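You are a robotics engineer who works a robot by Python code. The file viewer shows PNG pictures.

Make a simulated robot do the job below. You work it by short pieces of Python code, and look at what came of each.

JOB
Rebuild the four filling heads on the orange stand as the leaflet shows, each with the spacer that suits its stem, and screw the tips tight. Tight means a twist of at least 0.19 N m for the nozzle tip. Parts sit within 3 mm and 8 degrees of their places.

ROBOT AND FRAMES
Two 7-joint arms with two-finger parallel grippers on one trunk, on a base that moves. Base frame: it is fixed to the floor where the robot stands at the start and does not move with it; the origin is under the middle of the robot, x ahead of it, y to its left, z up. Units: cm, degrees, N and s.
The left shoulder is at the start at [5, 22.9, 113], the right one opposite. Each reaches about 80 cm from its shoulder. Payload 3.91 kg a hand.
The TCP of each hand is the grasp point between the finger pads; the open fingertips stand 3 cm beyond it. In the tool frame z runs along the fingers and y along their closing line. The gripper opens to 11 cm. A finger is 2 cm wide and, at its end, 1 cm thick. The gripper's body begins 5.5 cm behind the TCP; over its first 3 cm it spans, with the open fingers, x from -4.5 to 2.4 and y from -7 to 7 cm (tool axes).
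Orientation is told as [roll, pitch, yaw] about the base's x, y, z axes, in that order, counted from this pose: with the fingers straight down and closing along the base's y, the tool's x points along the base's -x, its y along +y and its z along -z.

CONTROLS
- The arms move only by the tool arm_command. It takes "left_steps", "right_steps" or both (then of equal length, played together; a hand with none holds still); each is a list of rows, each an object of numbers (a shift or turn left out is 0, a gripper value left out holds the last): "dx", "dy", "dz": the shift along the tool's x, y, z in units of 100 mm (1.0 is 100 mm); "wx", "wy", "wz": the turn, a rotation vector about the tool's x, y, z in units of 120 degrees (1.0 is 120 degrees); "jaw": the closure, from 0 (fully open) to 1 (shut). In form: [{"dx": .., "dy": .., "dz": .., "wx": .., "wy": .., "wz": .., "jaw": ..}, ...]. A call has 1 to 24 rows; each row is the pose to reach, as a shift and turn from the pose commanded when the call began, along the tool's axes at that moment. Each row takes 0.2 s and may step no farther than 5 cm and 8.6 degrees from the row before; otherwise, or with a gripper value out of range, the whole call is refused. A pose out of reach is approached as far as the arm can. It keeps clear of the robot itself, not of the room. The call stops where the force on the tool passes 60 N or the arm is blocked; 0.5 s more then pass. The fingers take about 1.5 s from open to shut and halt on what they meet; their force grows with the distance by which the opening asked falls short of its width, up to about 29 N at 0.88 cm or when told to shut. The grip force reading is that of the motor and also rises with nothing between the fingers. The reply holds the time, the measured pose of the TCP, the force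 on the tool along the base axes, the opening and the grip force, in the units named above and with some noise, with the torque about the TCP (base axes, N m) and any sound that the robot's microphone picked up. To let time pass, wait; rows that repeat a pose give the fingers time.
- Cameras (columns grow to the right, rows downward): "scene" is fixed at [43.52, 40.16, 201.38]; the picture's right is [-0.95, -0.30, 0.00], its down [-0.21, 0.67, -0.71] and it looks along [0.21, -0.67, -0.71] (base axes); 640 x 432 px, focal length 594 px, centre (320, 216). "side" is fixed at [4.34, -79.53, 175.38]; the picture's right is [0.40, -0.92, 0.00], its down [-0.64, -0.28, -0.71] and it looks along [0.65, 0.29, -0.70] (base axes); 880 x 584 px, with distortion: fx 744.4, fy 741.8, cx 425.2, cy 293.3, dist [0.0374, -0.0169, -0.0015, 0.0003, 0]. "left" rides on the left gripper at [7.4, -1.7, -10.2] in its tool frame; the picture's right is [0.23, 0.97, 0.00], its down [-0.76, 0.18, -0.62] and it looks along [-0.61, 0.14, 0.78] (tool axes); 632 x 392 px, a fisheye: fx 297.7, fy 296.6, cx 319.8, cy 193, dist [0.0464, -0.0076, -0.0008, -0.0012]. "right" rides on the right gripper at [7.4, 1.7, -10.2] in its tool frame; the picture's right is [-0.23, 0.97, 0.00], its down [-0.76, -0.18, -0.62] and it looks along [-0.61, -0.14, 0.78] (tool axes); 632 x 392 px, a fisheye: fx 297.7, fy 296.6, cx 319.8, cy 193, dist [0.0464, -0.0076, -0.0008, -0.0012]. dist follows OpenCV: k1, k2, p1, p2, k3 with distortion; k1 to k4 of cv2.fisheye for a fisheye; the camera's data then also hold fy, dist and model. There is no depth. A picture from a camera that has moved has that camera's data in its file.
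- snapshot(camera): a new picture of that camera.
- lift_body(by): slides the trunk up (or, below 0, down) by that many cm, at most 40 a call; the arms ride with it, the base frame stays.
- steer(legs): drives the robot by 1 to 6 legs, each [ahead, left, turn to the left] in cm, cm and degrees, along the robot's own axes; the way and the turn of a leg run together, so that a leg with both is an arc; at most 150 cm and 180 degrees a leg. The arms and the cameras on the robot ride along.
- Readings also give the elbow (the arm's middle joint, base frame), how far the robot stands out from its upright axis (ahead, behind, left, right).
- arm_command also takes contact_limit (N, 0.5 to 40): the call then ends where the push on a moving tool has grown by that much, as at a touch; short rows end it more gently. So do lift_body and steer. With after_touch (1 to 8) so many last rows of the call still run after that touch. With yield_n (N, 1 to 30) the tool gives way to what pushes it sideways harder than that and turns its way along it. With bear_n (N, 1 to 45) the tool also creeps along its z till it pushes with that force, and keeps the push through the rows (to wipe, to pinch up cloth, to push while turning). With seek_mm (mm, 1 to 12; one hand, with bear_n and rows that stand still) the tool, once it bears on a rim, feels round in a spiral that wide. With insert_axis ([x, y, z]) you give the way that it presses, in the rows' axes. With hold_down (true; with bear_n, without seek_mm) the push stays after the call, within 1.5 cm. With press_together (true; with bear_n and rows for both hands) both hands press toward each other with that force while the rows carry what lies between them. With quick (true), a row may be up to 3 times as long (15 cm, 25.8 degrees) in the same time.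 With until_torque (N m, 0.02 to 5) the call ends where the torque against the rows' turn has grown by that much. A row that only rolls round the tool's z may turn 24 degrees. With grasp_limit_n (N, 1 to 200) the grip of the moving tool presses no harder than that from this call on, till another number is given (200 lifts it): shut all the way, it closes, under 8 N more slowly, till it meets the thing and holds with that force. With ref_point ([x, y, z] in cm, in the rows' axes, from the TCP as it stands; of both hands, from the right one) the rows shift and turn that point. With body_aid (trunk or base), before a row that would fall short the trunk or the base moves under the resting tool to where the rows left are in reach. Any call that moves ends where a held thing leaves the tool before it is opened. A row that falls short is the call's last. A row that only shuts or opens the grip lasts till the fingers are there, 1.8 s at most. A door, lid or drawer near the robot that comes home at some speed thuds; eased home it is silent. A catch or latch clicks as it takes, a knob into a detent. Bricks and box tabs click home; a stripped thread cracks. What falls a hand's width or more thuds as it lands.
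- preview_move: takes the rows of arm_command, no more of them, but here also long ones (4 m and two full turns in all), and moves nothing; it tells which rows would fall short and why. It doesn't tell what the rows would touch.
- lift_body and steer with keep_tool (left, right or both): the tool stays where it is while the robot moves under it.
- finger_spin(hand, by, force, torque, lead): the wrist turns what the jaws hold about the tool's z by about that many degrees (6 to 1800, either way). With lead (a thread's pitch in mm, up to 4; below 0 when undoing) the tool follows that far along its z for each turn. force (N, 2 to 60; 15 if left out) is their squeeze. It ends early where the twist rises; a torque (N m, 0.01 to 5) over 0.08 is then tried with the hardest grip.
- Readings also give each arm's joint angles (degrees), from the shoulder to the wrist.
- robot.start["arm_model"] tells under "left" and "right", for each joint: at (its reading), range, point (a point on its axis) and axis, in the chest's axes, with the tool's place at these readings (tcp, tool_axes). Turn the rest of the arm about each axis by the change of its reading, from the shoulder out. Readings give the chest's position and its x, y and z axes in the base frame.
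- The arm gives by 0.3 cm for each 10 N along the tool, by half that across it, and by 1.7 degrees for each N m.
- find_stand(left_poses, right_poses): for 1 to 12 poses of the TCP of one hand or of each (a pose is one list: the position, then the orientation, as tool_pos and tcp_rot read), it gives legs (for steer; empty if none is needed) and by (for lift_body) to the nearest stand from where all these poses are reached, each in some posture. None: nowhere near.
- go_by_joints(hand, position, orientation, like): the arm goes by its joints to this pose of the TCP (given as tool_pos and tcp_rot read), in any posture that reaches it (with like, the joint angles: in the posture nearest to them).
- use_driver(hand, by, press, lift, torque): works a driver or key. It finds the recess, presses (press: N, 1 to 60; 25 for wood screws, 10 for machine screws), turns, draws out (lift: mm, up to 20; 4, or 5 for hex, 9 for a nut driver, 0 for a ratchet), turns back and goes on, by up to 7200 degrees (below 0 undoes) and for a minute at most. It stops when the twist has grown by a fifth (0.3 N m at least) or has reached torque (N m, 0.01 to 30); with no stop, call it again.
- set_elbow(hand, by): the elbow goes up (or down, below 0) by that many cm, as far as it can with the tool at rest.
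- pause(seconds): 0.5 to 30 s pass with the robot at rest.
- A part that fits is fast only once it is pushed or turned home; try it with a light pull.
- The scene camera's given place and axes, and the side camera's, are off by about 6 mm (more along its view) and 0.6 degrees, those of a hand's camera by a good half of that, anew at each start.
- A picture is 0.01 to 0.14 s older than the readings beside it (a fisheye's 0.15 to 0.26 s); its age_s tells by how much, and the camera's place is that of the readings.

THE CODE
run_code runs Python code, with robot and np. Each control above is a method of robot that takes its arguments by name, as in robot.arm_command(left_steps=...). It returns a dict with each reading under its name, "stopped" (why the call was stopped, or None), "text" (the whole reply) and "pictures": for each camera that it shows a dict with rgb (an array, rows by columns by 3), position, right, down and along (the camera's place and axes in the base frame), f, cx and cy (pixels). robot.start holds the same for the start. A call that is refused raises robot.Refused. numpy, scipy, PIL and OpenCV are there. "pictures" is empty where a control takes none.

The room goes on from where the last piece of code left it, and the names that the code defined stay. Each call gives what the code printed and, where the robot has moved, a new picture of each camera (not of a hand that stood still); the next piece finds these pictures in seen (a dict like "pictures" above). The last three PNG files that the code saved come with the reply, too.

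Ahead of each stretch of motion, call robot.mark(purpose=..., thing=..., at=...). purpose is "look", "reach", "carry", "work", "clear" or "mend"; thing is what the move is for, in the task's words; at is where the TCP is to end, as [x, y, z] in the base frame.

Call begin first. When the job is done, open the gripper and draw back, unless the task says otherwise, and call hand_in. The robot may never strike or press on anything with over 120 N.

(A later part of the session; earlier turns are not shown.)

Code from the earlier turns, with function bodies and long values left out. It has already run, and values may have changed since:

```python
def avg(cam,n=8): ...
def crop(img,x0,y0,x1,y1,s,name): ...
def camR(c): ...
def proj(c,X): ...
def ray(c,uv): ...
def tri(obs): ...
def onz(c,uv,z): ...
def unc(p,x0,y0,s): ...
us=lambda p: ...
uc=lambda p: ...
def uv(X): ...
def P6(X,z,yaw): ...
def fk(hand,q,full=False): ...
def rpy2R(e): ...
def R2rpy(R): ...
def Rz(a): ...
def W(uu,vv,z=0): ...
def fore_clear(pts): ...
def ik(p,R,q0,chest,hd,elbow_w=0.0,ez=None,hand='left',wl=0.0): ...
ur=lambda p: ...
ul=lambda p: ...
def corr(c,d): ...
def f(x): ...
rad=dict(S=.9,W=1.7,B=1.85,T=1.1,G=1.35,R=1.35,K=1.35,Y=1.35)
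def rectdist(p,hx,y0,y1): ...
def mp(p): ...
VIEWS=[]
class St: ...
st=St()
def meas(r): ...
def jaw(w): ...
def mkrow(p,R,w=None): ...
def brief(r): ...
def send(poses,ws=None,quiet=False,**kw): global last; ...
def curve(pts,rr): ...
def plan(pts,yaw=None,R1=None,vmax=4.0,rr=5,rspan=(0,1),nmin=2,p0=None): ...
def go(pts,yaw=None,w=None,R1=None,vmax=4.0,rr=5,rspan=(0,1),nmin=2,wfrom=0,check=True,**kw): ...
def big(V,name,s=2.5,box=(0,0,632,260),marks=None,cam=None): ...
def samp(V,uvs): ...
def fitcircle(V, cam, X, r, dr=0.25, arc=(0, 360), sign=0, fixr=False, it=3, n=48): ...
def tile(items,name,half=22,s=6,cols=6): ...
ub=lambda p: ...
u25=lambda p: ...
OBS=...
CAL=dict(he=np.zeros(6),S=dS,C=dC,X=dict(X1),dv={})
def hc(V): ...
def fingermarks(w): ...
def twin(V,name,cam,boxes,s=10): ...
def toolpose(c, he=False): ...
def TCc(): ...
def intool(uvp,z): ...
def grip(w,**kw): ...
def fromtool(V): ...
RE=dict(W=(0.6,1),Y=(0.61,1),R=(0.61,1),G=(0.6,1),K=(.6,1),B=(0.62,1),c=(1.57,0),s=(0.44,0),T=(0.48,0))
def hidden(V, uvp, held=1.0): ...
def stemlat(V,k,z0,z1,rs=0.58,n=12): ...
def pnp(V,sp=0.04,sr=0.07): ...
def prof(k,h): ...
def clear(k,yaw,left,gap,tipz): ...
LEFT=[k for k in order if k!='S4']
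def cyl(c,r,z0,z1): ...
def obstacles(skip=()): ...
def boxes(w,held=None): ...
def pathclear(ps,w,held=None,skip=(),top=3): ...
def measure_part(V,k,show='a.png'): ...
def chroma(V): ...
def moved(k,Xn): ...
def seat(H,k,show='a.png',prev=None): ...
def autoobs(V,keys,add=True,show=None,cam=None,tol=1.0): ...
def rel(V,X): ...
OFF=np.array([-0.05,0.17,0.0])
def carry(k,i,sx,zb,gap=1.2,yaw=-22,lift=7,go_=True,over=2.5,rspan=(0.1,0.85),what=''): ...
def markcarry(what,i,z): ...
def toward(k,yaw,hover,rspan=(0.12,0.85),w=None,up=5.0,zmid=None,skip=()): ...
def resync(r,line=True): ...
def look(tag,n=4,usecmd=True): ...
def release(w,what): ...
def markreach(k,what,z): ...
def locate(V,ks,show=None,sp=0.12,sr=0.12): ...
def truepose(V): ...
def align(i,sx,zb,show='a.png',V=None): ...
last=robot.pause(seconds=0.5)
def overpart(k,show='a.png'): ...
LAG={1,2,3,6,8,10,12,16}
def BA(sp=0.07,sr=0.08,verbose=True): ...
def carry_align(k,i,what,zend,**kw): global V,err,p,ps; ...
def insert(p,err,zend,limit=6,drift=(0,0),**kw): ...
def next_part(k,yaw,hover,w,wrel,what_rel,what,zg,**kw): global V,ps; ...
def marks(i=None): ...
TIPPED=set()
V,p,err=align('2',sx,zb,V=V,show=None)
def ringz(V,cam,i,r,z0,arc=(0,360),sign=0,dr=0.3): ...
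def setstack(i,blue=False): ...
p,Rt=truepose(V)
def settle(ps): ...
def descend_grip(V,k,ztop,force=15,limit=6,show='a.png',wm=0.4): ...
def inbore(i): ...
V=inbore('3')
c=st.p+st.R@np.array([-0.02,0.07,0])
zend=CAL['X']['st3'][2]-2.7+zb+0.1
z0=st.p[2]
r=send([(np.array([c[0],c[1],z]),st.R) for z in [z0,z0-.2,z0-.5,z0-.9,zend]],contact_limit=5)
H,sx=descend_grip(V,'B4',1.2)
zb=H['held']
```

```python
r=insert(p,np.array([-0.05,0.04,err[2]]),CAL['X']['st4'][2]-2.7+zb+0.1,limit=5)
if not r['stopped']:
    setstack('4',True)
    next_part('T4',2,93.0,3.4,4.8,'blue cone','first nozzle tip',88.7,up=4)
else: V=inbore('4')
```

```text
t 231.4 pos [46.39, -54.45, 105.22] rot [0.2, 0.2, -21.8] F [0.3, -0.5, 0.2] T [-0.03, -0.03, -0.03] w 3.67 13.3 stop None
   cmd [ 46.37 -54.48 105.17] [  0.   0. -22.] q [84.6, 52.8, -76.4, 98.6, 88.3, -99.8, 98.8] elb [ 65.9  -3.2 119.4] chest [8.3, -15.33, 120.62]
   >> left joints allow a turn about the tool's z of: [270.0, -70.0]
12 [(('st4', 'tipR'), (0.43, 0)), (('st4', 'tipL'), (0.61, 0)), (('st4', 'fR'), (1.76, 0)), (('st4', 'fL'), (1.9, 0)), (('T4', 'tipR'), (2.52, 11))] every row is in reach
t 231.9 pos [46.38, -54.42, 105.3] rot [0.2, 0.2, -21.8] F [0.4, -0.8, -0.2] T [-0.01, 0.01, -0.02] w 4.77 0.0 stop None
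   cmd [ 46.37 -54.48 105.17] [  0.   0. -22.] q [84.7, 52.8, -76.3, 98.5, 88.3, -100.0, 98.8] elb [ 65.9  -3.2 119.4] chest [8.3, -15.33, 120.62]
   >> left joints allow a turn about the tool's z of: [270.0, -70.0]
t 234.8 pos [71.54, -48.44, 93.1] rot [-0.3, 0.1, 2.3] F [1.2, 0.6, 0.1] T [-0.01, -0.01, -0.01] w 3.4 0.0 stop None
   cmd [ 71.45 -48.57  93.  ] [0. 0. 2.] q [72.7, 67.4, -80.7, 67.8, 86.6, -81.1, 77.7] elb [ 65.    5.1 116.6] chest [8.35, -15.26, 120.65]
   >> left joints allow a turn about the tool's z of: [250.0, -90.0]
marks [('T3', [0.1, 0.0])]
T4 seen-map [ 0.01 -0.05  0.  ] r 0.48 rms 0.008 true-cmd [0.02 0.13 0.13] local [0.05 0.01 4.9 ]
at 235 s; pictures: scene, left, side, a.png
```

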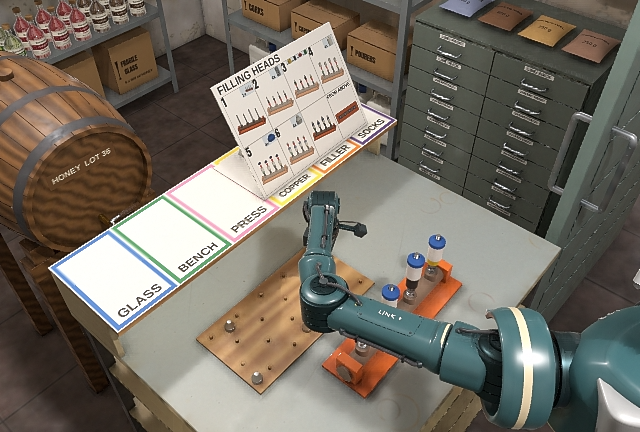

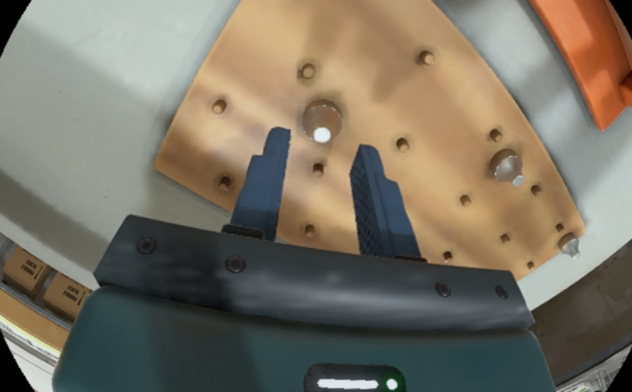

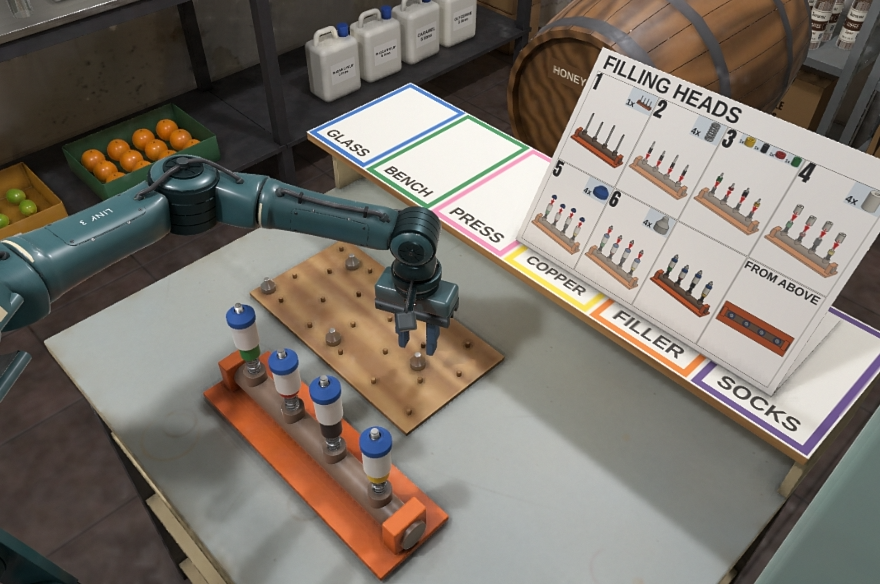

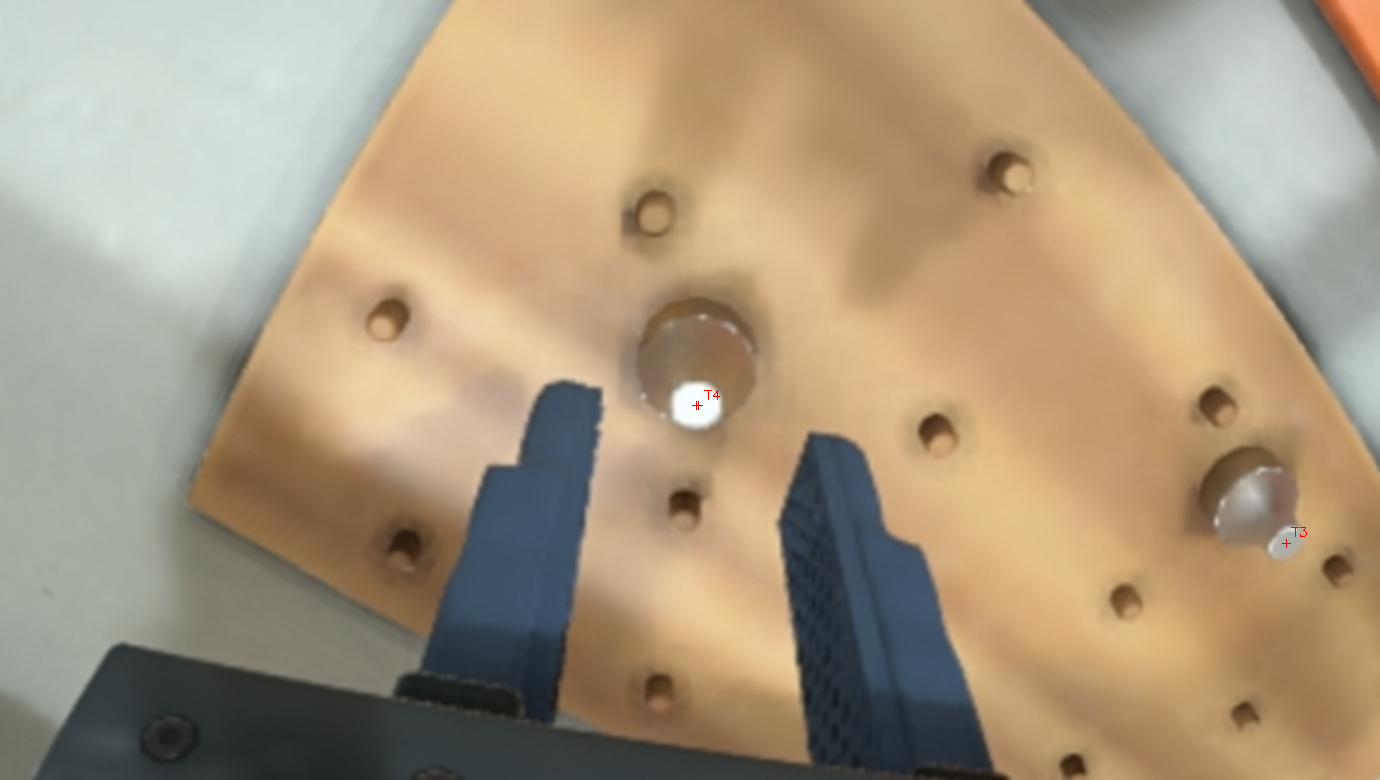

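```python
big(VIEWS[7],'b.png',s=14,box=(520,240,632,345))
def descend_only(V,k,ztop,wm=0.4):
    OBS.append((V['i'],k,V['res']['uv'],V['sg'])); LAG.add(V['i']); BA(verbose=False)
    p,Rt=truepose(V); cam=corr(V,CAL['he']+CAL['dv'][V['i']]); X=onz(cam,V['res']['uv'],CAL['X'][k][2])
    tgt=X-Rt@np.array([0,0,ztop]); off=wm*(p-st.p)+(1-wm)*OFF; off[2]=0.03; c=tgt-off
    ps=plan([[c[0],c[1],st.p[2]-1.0],c],vmax=1.5,rr=1); r=send(ps+[ps[-1]],contact_limit=6)
    if r['stopped']: resync(r); return None
    A=look('round '+k); cam,e=locate(A,marks()); p,Rt=truepose(A); z=p[2]-CAL['X'][k][2]
    res=fitcircle(A,TCc(),[0,0,z],0.48,dr=0.25,sign=0,it=4); print(e,'true-cmd',np.round(p-st.p,2),'tip local',np.round(res['X'],3),res['r'],res['rms'])
    tile([(A,TCc(),k,res)],'a.png',half=55,s=8,cols=1); A['res']=res
    return A
A=descend_only(V,'T4',0.5)
```

```text
t 237.2 pos [71.36, -48.38, 88.75] rot [-0.2, 0.2, 2.3] F [0.6, -0.4, 0.0] T [0.04, 0.02, 0.0] w 3.4 0.0 stop None
   cmd [ 71.42 -48.58  88.69] [0. 0. 2.] q [67.8, 65.2, -81.0, 64.6, 86.7, -75.7, 76.6] elb [ 65.3   4.2 115.4] chest [8.34, -15.26, 120.65]
   >> left joints allow a turn about the tool's z of: [240.0, -90.0]
[('T3', [-0.0, -0.0]), ('T4', [0.0, 0.0])] true-cmd [0.03 0.19 0.07] tip local [ 0.046 -0.014  0.543] 0.45461853016920645 0.008649270557535421
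at 237 s; pictures: scene, left, side, b.png, a.png
```

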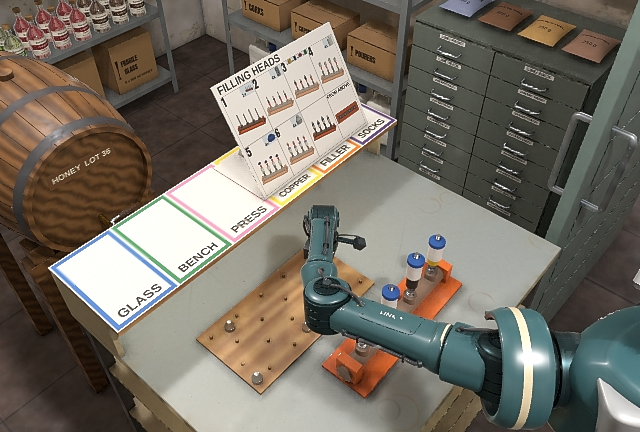

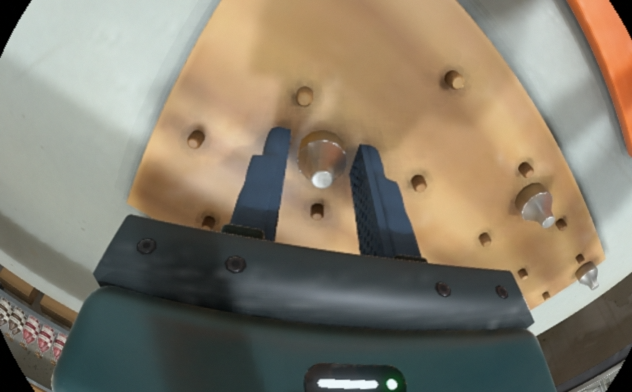

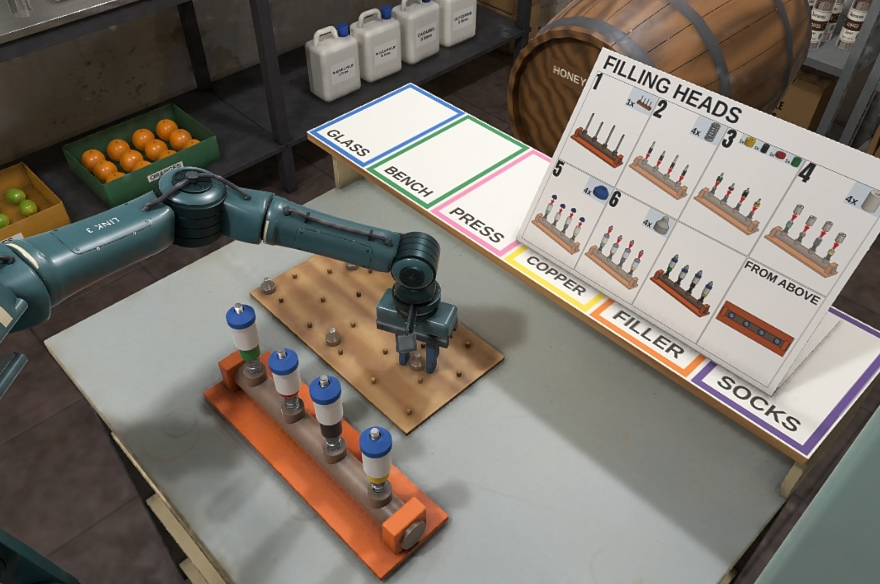

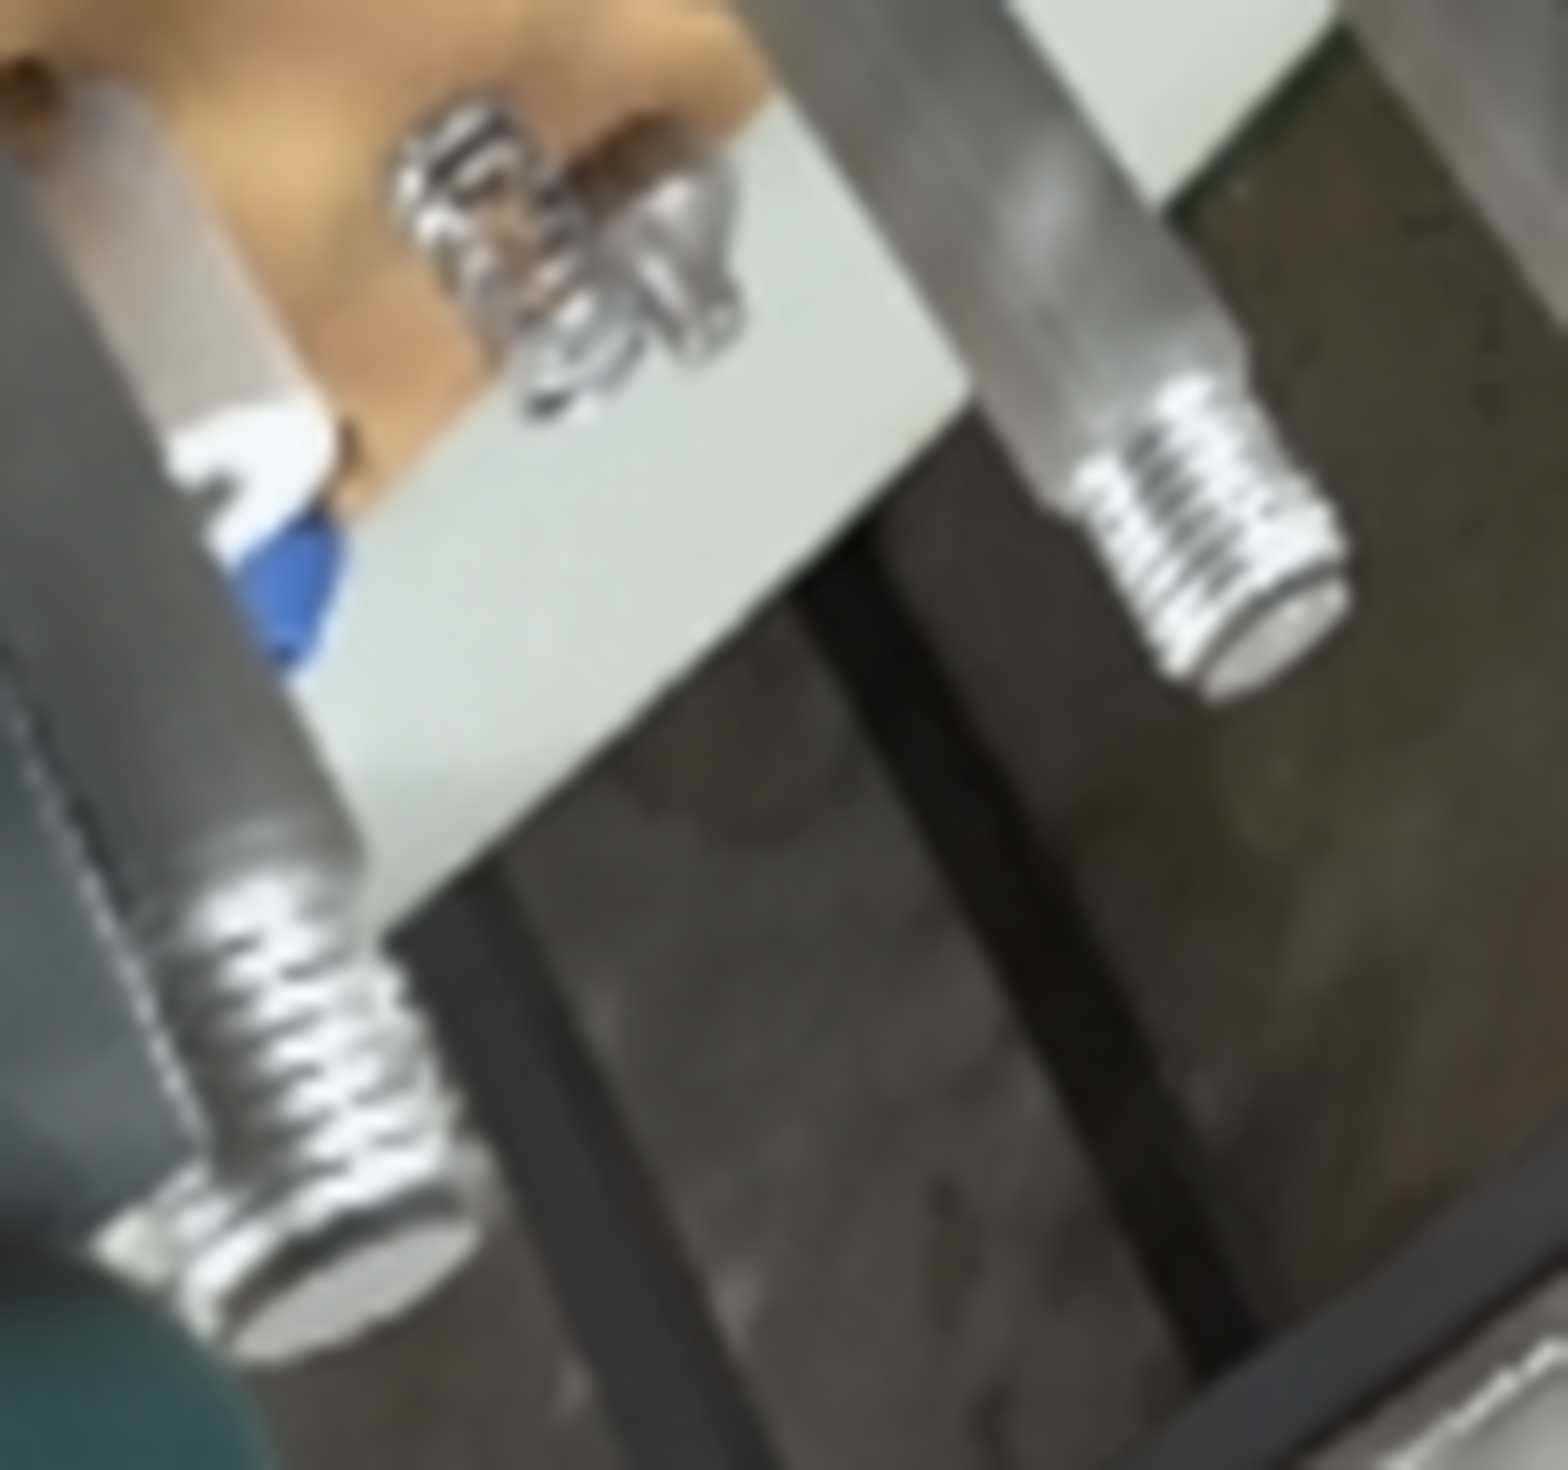

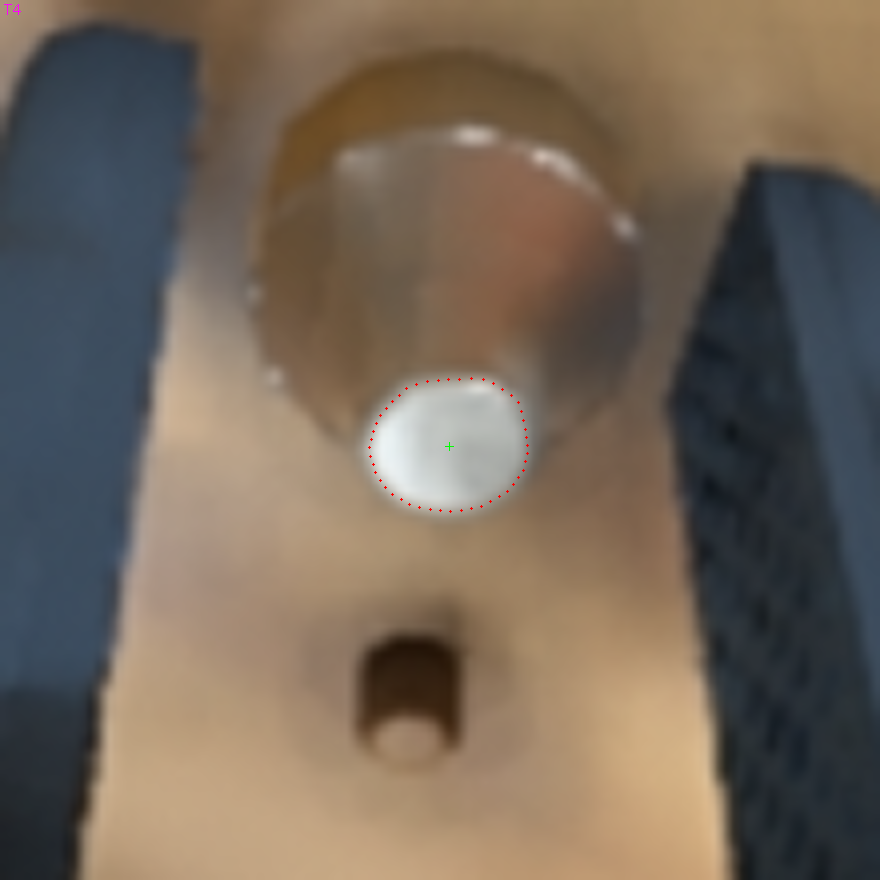

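```python
print(st.p, R2rpy(st.R), LEFT, TIPPED)
print(last['text'])
```

```text
[ 71.42424751 -48.58140101  88.68840375] [0. 0. 2.] ['T1', 'T2', 'T3', 'T4'] set()
clock: 237.2
left_tool_pos: [71.36, -48.38, 88.75]
left_tcp_rot: [-0.2, 0.2, 2.3]
left_wrist_force: [0.6, -0.4, 0.0]
left_wrist_torque: [0.04, 0.02, 0.0]
left_grip_width: 3.4
left_gripper_force: 0.0
left_joint angles: [67.8, 65.2, -81.0, 64.6, 86.7, -75.7, 76.6]
left_elbow: [61.96, -20.97, 115.37]
right_tool_pos: [-13.45, -50.81, 122.65]
right_tcp_rot: [0.0, 0.0, -75.5]
right_wrist_force: [0.2, 0.4, -0.1]
right_wrist_torque: [-0.03, 0.01, -0.03]
right_grip_width: 11.01
right_gripper_force: 0.1
right_joint angles: [-0.9, 117.6, 33.8, 123.0, -48.9, 98.6, -134.9]
right_elbow: [-38.42, -34.6, 135.98]
left joints allow a turn about the tool's z of: [240.0, -90.0]
trunk travel left (down, up): [-42.3, 8.0]
robot x, y, heading: [8.29, -15.7, -75.6]
stands out: [53.9, 29.5, 57.4, 57.2]
chest position: [8.34, -15.26, 120.65]
chest axes: [[0.2534, -0.9674, 0.0001], [0.9674, 0.2534, 0.0001], [-0.0001, 0.0, 1.0]]
at 237 s; pictures: none, as the robot has not moved
```

```python
print(RE)
big(A,'a.png',s=3,box=(120,60,520,392))
```

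```text
{'W': (0.6, 1), 'Y': (0.61, 1), 'R': (0.61, 1), 'G': (0.6, 1), 'K': (0.6, 1), 'B': (0.62, 1), 'c': (1.57, 0), 's': (0.44, 0), 'T': (0.48, 0)}
at 237 s; pictures: a.png
```

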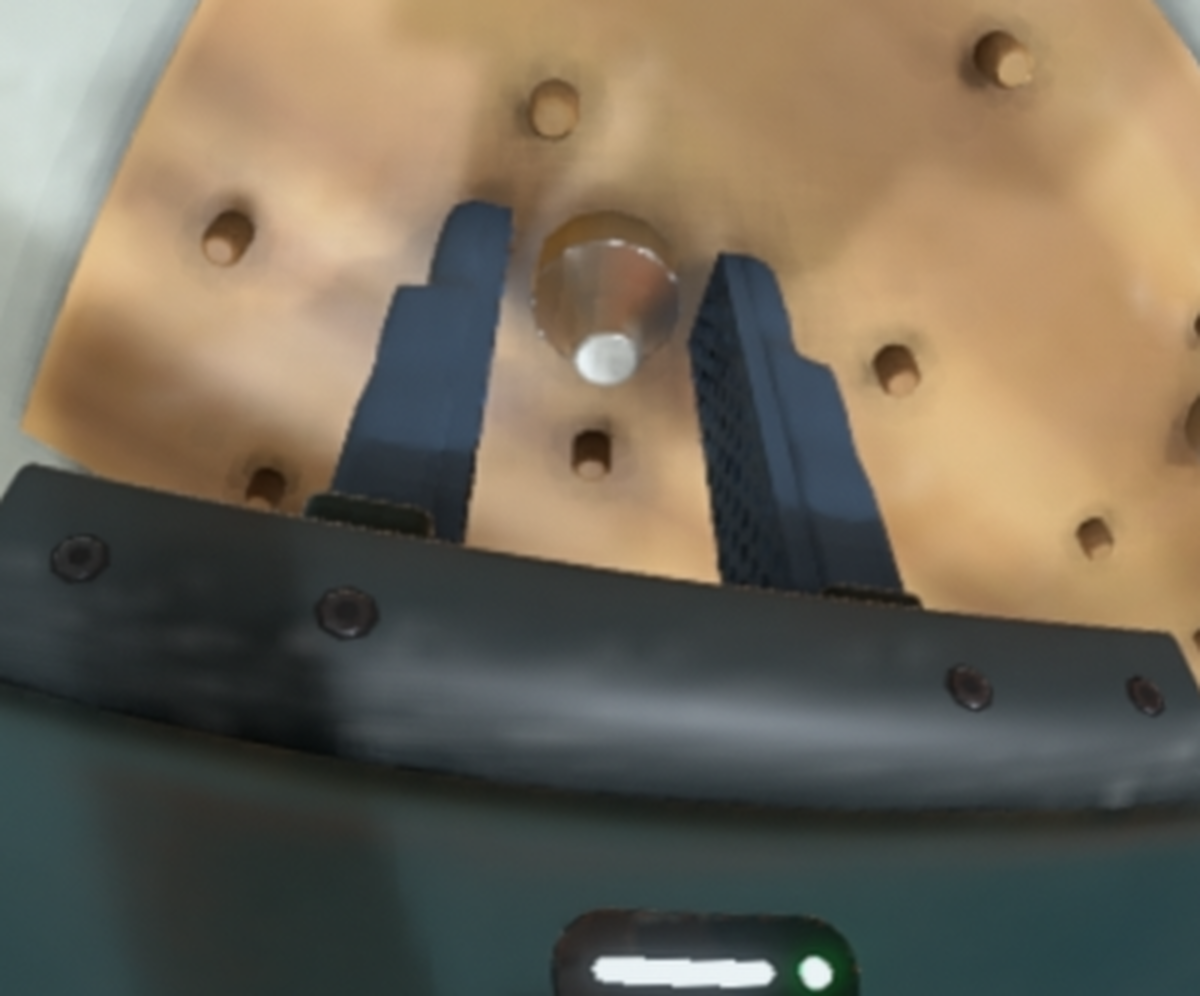

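```python
c=TCc(); print(c['position'])
B=avg('left',12)
x0=np.array([0.046,-0.014,0.543])
r1=fitcircle(B,c,x0,0.48,dr=0.2,sign=-1); print(r1['X'],r1['r'],r1['rms'])
its=[(B,c,'top',r1)]
for z,arc in((2.1,(-100,100)),(3.28,(-70,70))):
    r2=fitcircle(B,c,[0.046,-0.014,z],1.15,dr=0.25,arc=arc,sign=0); print(z,r2['X'],r2['r'],r2['rms']); its.append((B,c,str(z),r2))
tile(its,'a.png',half=42,s=7,cols=3)
```

```text
[  7.65224111  -1.89013777 -10.27157979]
[ 0.04636338 -0.01463049  0.543     ] 0.4536292771008195 0.008888502555334493
2.1 [ 0.05567134 -0.00969578  2.1       ] 1.1901512999614499 0.011921559333662457
3.28 [-0.03868715  0.01980663  3.28      ] 1.2124586842073295 0.009759805467123295
at 237 s; pictures: a.png
```

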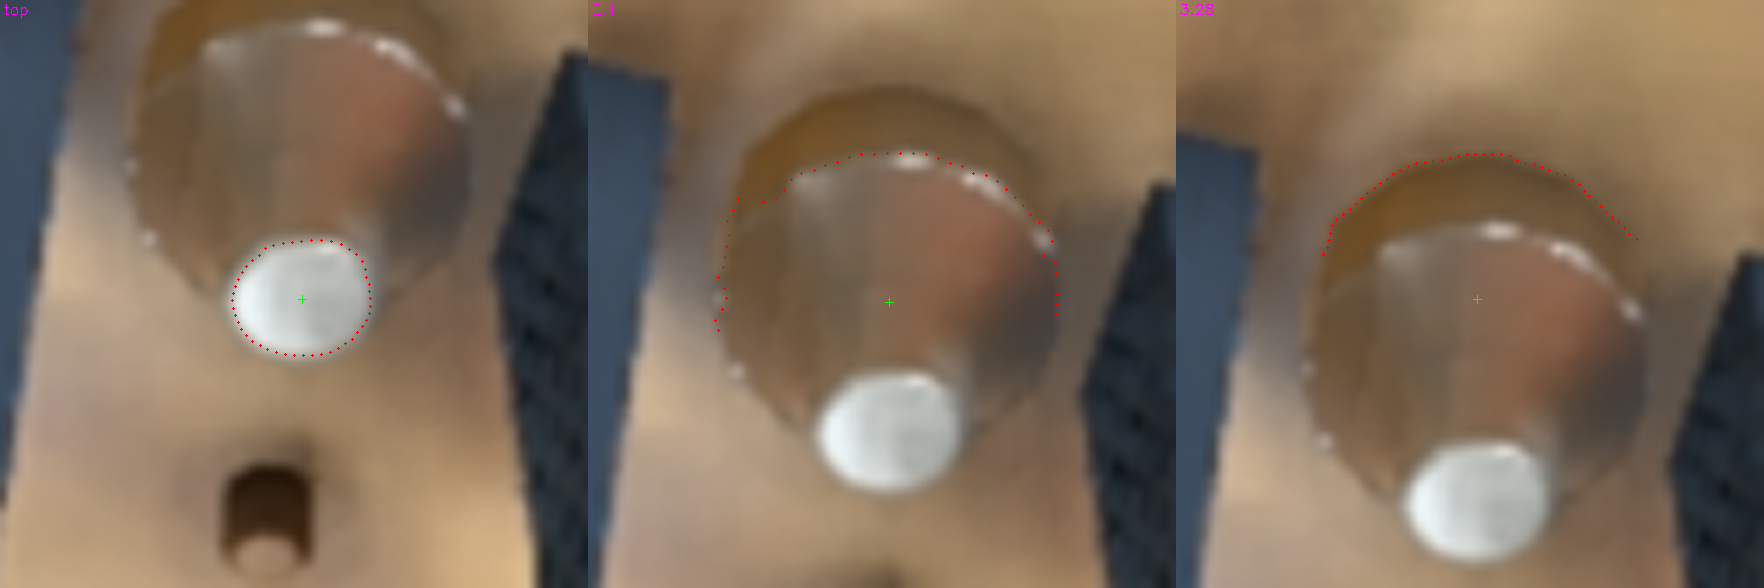

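```python
k='T4'
r=grip(0,grasp_limit_n=22)
LEFT.remove(k); H=look(k+' held'); H['held']=3.28
cam,e=locate(H,marks()); p,Rt=truepose(H); print(e,np.round(p-st.p,2))
def tipseat(H,zt=0.58,zb=3.28,show='a.png'):
    c=TCc(); r1=fitcircle(H,c,[0,0,zt],0.46,dr=0.2,sign=-1)
    r2=fitcircle(H,c,[r1['X'][0],r1['X'][1],zt+1.55],1.19,dr=0.2,arc=(-45,45),sign=0,fixr=True)
    r3=fitcircle(H,c,[r1['X'][0],r1['X'][1],zb],1.19,dr=0.2,arc=(-45,45),sign=0,fixr=True)
    for n,q in(('top',r1),('shoulder',r2),('bottom',r3)):
        if q: print(n,np.round(q['X'],3),round(q['r'],3),round(q['rms'],3))
    if show: tile([(H,c,n,q) for n,q in(('top',r1),('sh',r2),('bot',r3)) if q],show,half=42,s=6,cols=3)
    return r1,r2,r3
q=tipseat(H)
```

```text
t 238.1 pos [71.36, -48.37, 88.77] rot [-0.2, 0.1, 2.3] F [0.0, 0.0, 0.2] T [0.02, -0.03, 0.0] w 2.29 19.8 stop None
   cmd [ 71.42 -48.58  88.69] [0. 0. 2.] q [67.8, 65.2, -81.1, 64.6, 86.6, -75.7, 76.7] elb [ 65.3   4.2 115.4] chest [8.35, -15.26, 120.65]
   >> left joints allow a turn about the tool's z of: [240.0, -90.0]
[('T3', [-0.0, -0.0])] [0.01 0.17 0.05]
top [-0.021 -0.022  0.58 ] 0.458 0.013
shoulder [ 0.019 -0.004  2.13 ] 1.19 0.012
bottom [-0.039 -0.007  3.28 ] 1.19 0.011
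at 238 s; pictures: scene, left, side, a.png
```

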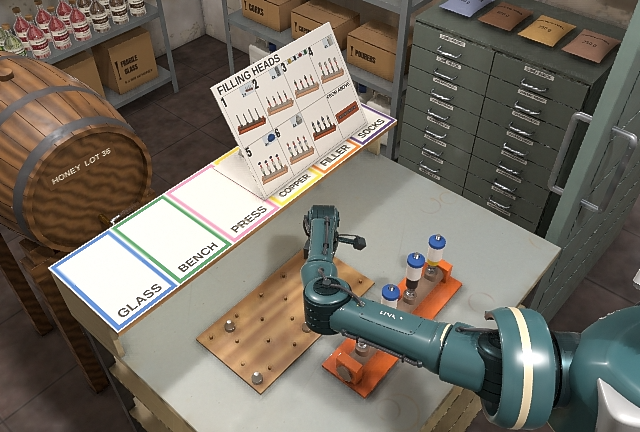

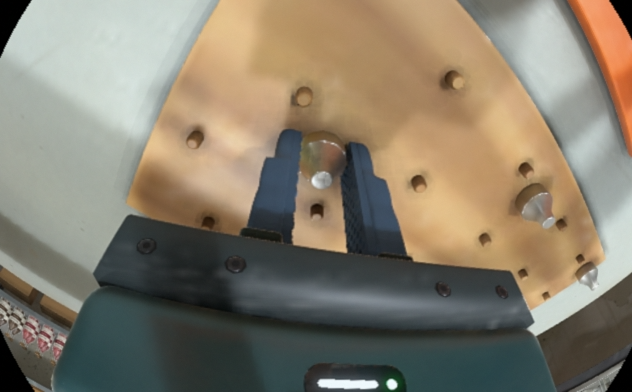

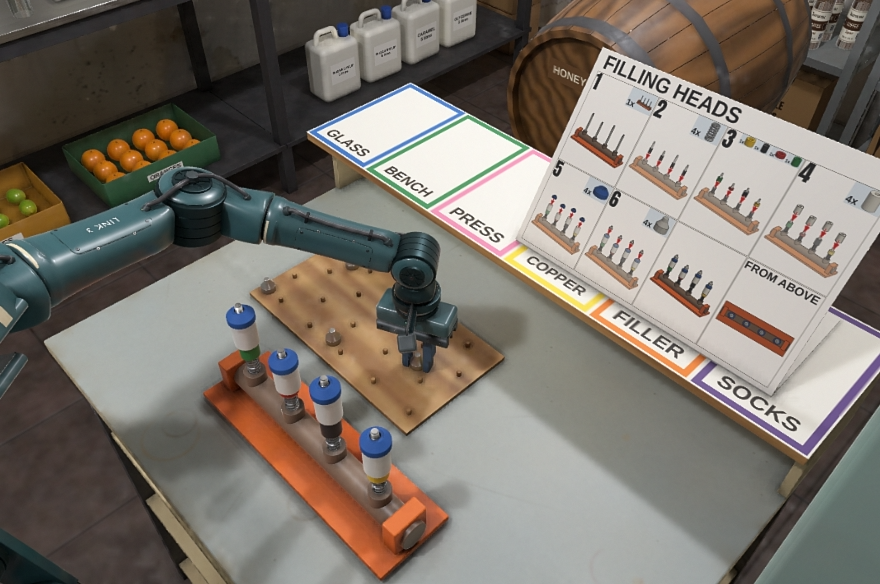

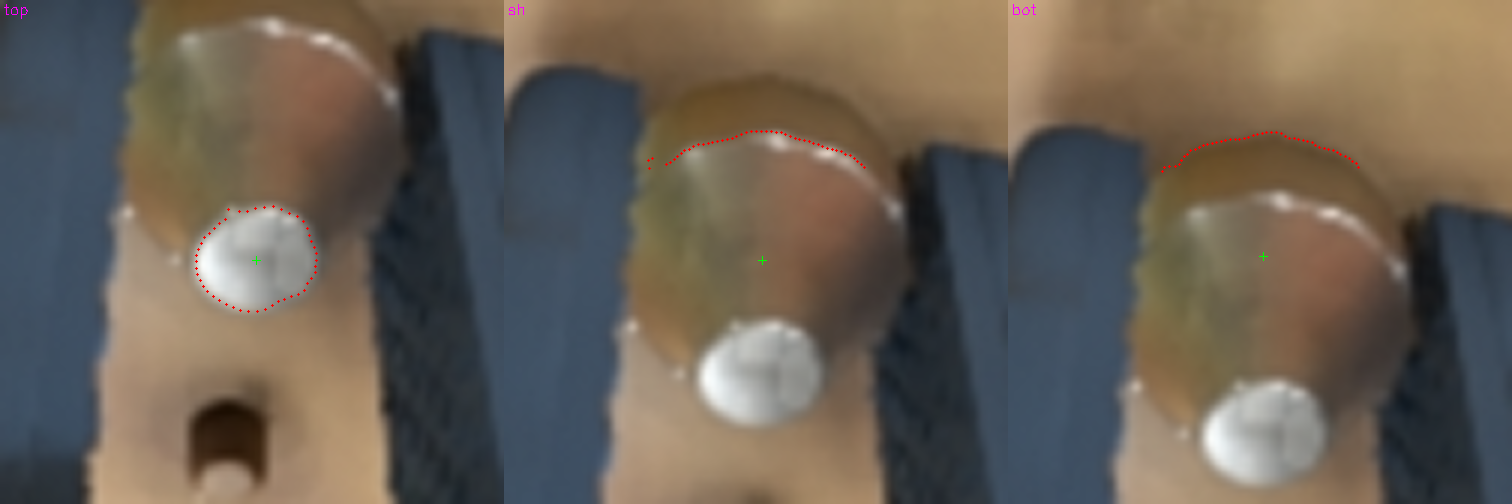

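```python
sx=np.array([-0.02,-0.012,0.58]); zb=3.28
print(rad)
ps,cl,pv=carry('T4','4',sx,zb,gap=2.6,over=1.5)
far=[c for c in cl if c[0][0].startswith('st') and c[1][0]<0.9 or c[0][0]=='ledge' and c[1][0]<0.9]
if not far and 'every row' in pv:
    markcarry('first nozzle tip','4',CAL['X']['st4'][2]+zb-0.3); r=send(settle(ps))
    V,p,err=align('4',sx,zb,show='b.png')
```

```text
{'S': 0.9, 'W': 1.7, 'B': 1.85, 'T': 1.1, 'G': 1.35, 'R': 1.35, 'K': 1.35, 'Y': 1.35}
13 [(('pegs', 'held'), (1.33, 0)), (('pegs', 'tipL'), (1.41, 0)), (('pegs', 'tipR'), (2.38, 0)), (('pegs', 'fL'), (2.56, 0))] every row is in reach
t 241.2 pos [46.3, -54.3, 110.54] rot [-0.2, 0.1, -21.7] F [0.3, 0.1, -0.3] T [0.01, -0.01, 0.0] w 2.29 19.8 stop None
   cmd [ 46.38 -54.53 110.4 ] [  0.   0. -22.] q [95.2, 52.2, -79.9, 96.7, 95.0, -103.4, 99.2] elb [ 65.9  -3.5 122. ] chest [8.34, -15.31, 120.13]
   >> left joints allow a turn about the tool's z of: [270.0, -70.0]
marks [('T1', [0.3, -0.2]), ('T3', [-0.1, 0.1]), ('st2', [-0.0, 0.1]), ('st3', [-0.0, -0.1])]
true-cmd [-0.06  0.25  0.14] rot [ -0.14   0.11 -21.67] stem-part [ 0.02 -0.07 -2.74] edge check None
at 241 s; pictures: scene, left, side, b.png
```

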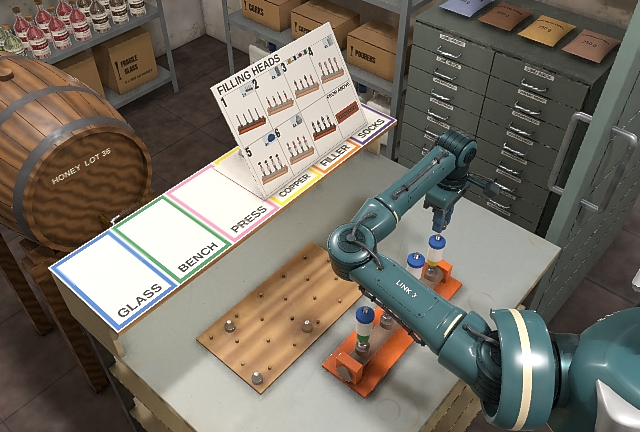

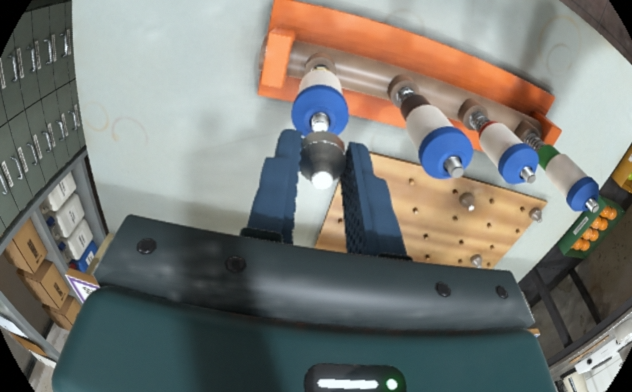

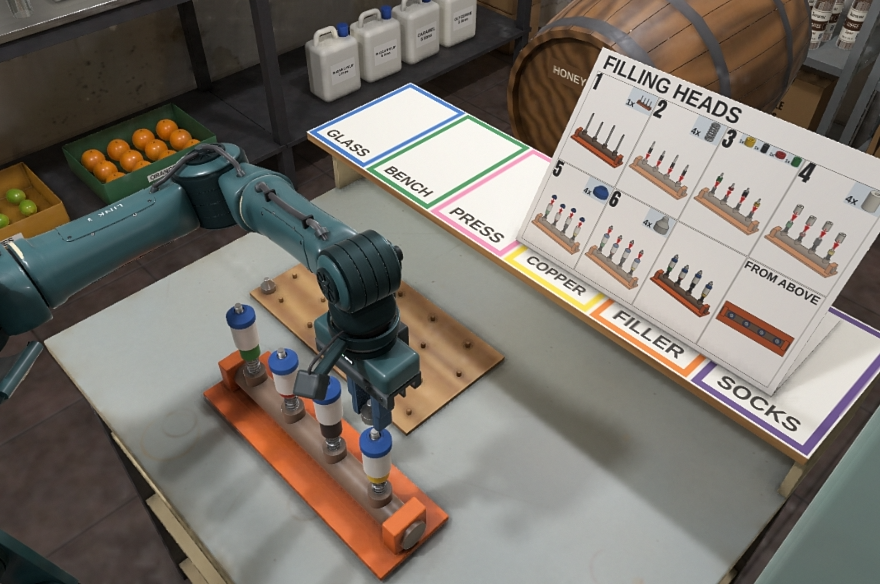

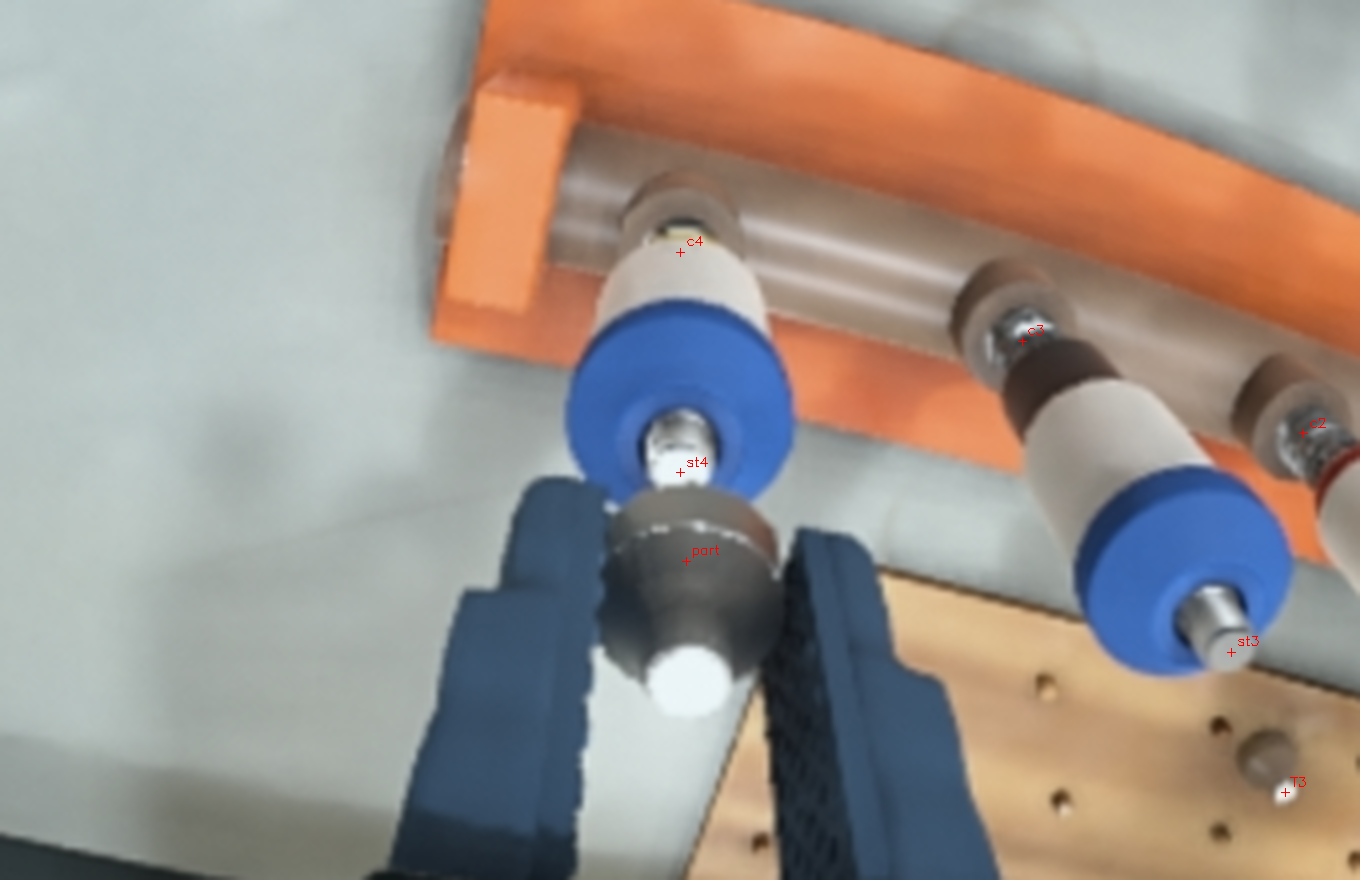

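```python
def lower_tip(i,p,err,k=0.85,limit=3,depth=0.9):
    c=st.p+[k*err[0],k*err[1],0]; z0=CAL['X']['st'+i][2]+zb-0.06   # commanded z with the tip's rim level with the stud's top
    g=st.p[2]-z0
    zs=[st.p[2]-x for x in np.linspace(0,g-0.35,int(np.ceil((g-0.35)/0.5))+1)[1:]]+list(np.arange(z0-0.0+0.15,z0-depth-1e-6,-0.15))
    r=send([(np.array([c[0],c[1],z]),st.R) for z in zs],contact_limit=limit)
    if r['stopped']: resync(r)
    print('rim below stud top by',round(z0-st.p[2],2))
    return r
r=lower_tip('4',p,err)
V2=inbore if False else look('tip on st4'); V2['held']=zb
cam,e=locate(V2,marks('4')); p2,Rt=truepose(V2); print(e,np.round(p2,2),np.round(p2-st.p,2),np.round(R2rpy(Rt),2),'stem local',np.round(rel(V2,CAL['X']['st4']),2))
q=tipseat(V2)
```

```text
t 244.2 pos [46.43, -54.36, 107.21] rot [-0.1, 0.2, -21.7] F [-0.8, -0.1, -0.1] T [0.05, 0.05, -0.03] w 2.29 19.3 stop stopped in row 13 (left hand): the force on the tool changed by as much as was asked; the commanded pose now lies on the row's line, as far along as the tool got
   cmd [ 46.4  -54.59 106.84] [  0.   0. -22.] q [91.4, 53.0, -80.9, 98.0, 92.5, -99.9, 99.0] elb [ 65.6  -3.3 121. ] chest [8.34, -15.31, 120.12]
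   >> left joints allow a turn about the tool's z of: [270.0, -70.0]
   >> stopped in row 13 (left hand): the force on the tool changed by as much as was asked; the commanded pose now lies on the row's line, as far along as the tool got
   resync [ 46.4  -54.59 107.21]
rim below stud top by 0.53
[('T3', [-0.0, -0.1]), ('st3', [-0.0, 0.0])] [ 46.34 -54.4  107.2 ] [-0.06  0.19 -0.01] [ -0.09   0.19 -21.69] stem local [-0.    0.03  2.69]
top [-0.022  0.005  0.58 ] 0.485 0.011
shoulder [-0.081 -0.014  2.13 ] 1.19 0.016
bottom [-0.031 -0.015  3.28 ] 1.19 0.014
at 244 s; pictures: scene, left, side, a.png
```

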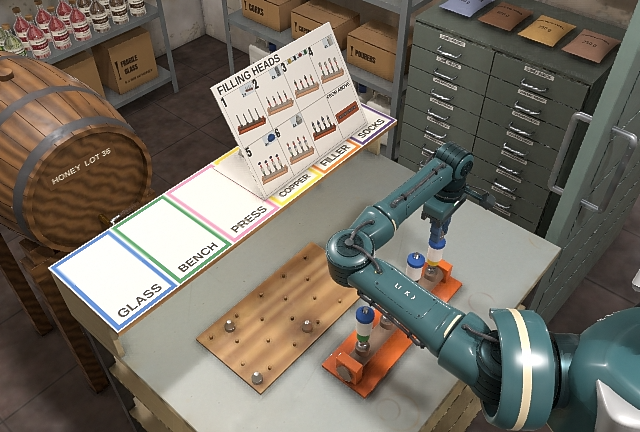

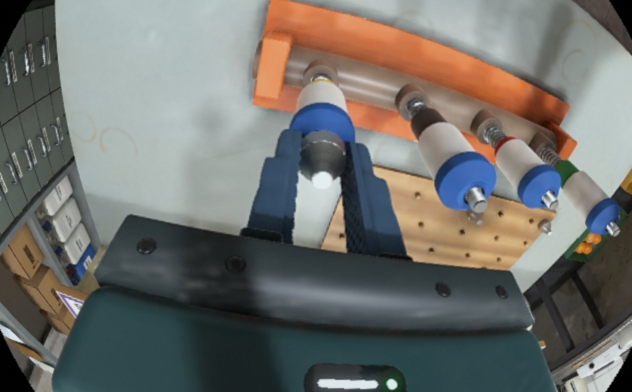

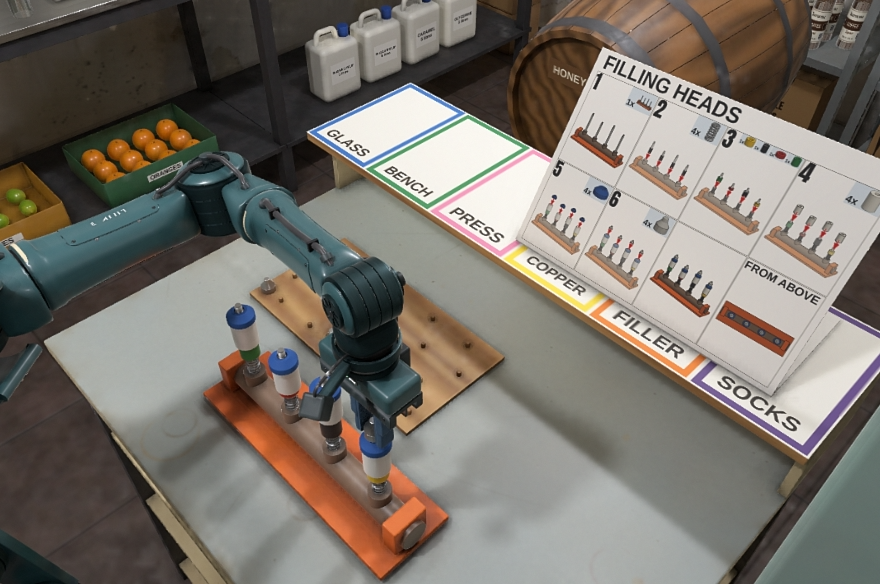

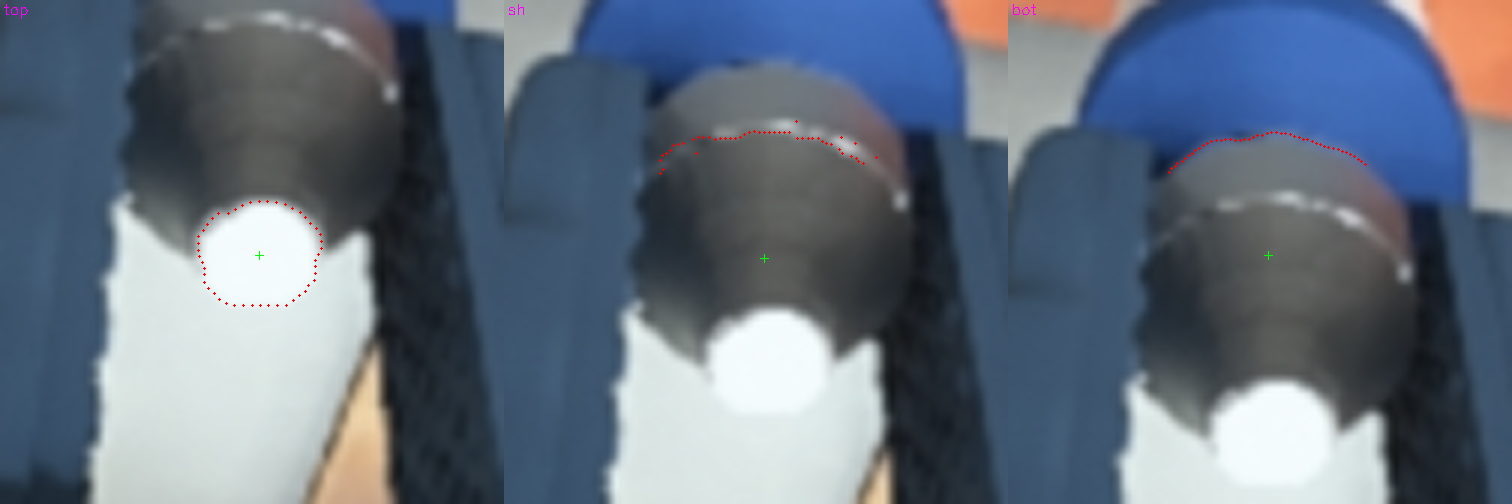

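```python
S_before=avg('side',8)
robot.mark(purpose='work',thing='first nozzle tip',at=[46.36,-54.38,106.9])
r=robot.finger_spin(hand='left',by=360,force=12,torque=0.24,lead=1.5); last=r
print(r['text'])
```

```text
clock: 261.4
left_tool_pos: [46.3, -54.31, 107.12]
left_tcp_rot: [-0.2, 0.2, 157.9]
left_wrist_force: [0.0, 0.3, 0.8]
left_mean force: [0.13, 0.16, 0.06]
left_wrist_torque: [0.01, 0.02, 0.03]
left_grip_width: 3.62
left_gripper_force: 0.0
left_joint angles: [76.0, 49.4, -59.7, 98.2, 83.1, -110.5, -81.8]
left_elbow: [58.73, -28.79, 115.91]
right_tool_pos: [-13.44, -50.81, 122.65]
right_tcp_rot: [0.0, 0.0, -75.5]
right_wrist_force: [-0.5, 0.6, 0.0]
right_mean force: [-0.06, 0.15, 0.09]
right_wrist_torque: [-0.03, 0.01, -0.02]
right_grip_width: 11.01
right_gripper_force: 0.0
right_joint angles: [-0.8, 118.0, 34.1, 122.4, -48.4, 99.0, -135.1]
right_elbow: [-38.04, -34.95, 135.59]
trunk travel left (down, up): [-42.1, 8.2]
robot x, y, heading: [8.29, -15.7, -75.6]
stands out: [53.3, 29.5, 52.6, 57.1]
chest position: [8.34, -15.31, 120.1]
chest axes: [[0.2534, -0.9674, 0.0], [0.9674, 0.2534, 0.0], [0.0, 0.0, 1.0]]
fingers rolled: 360.0
strokes: 3
at 261 s; pictures: scene, left, side
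```

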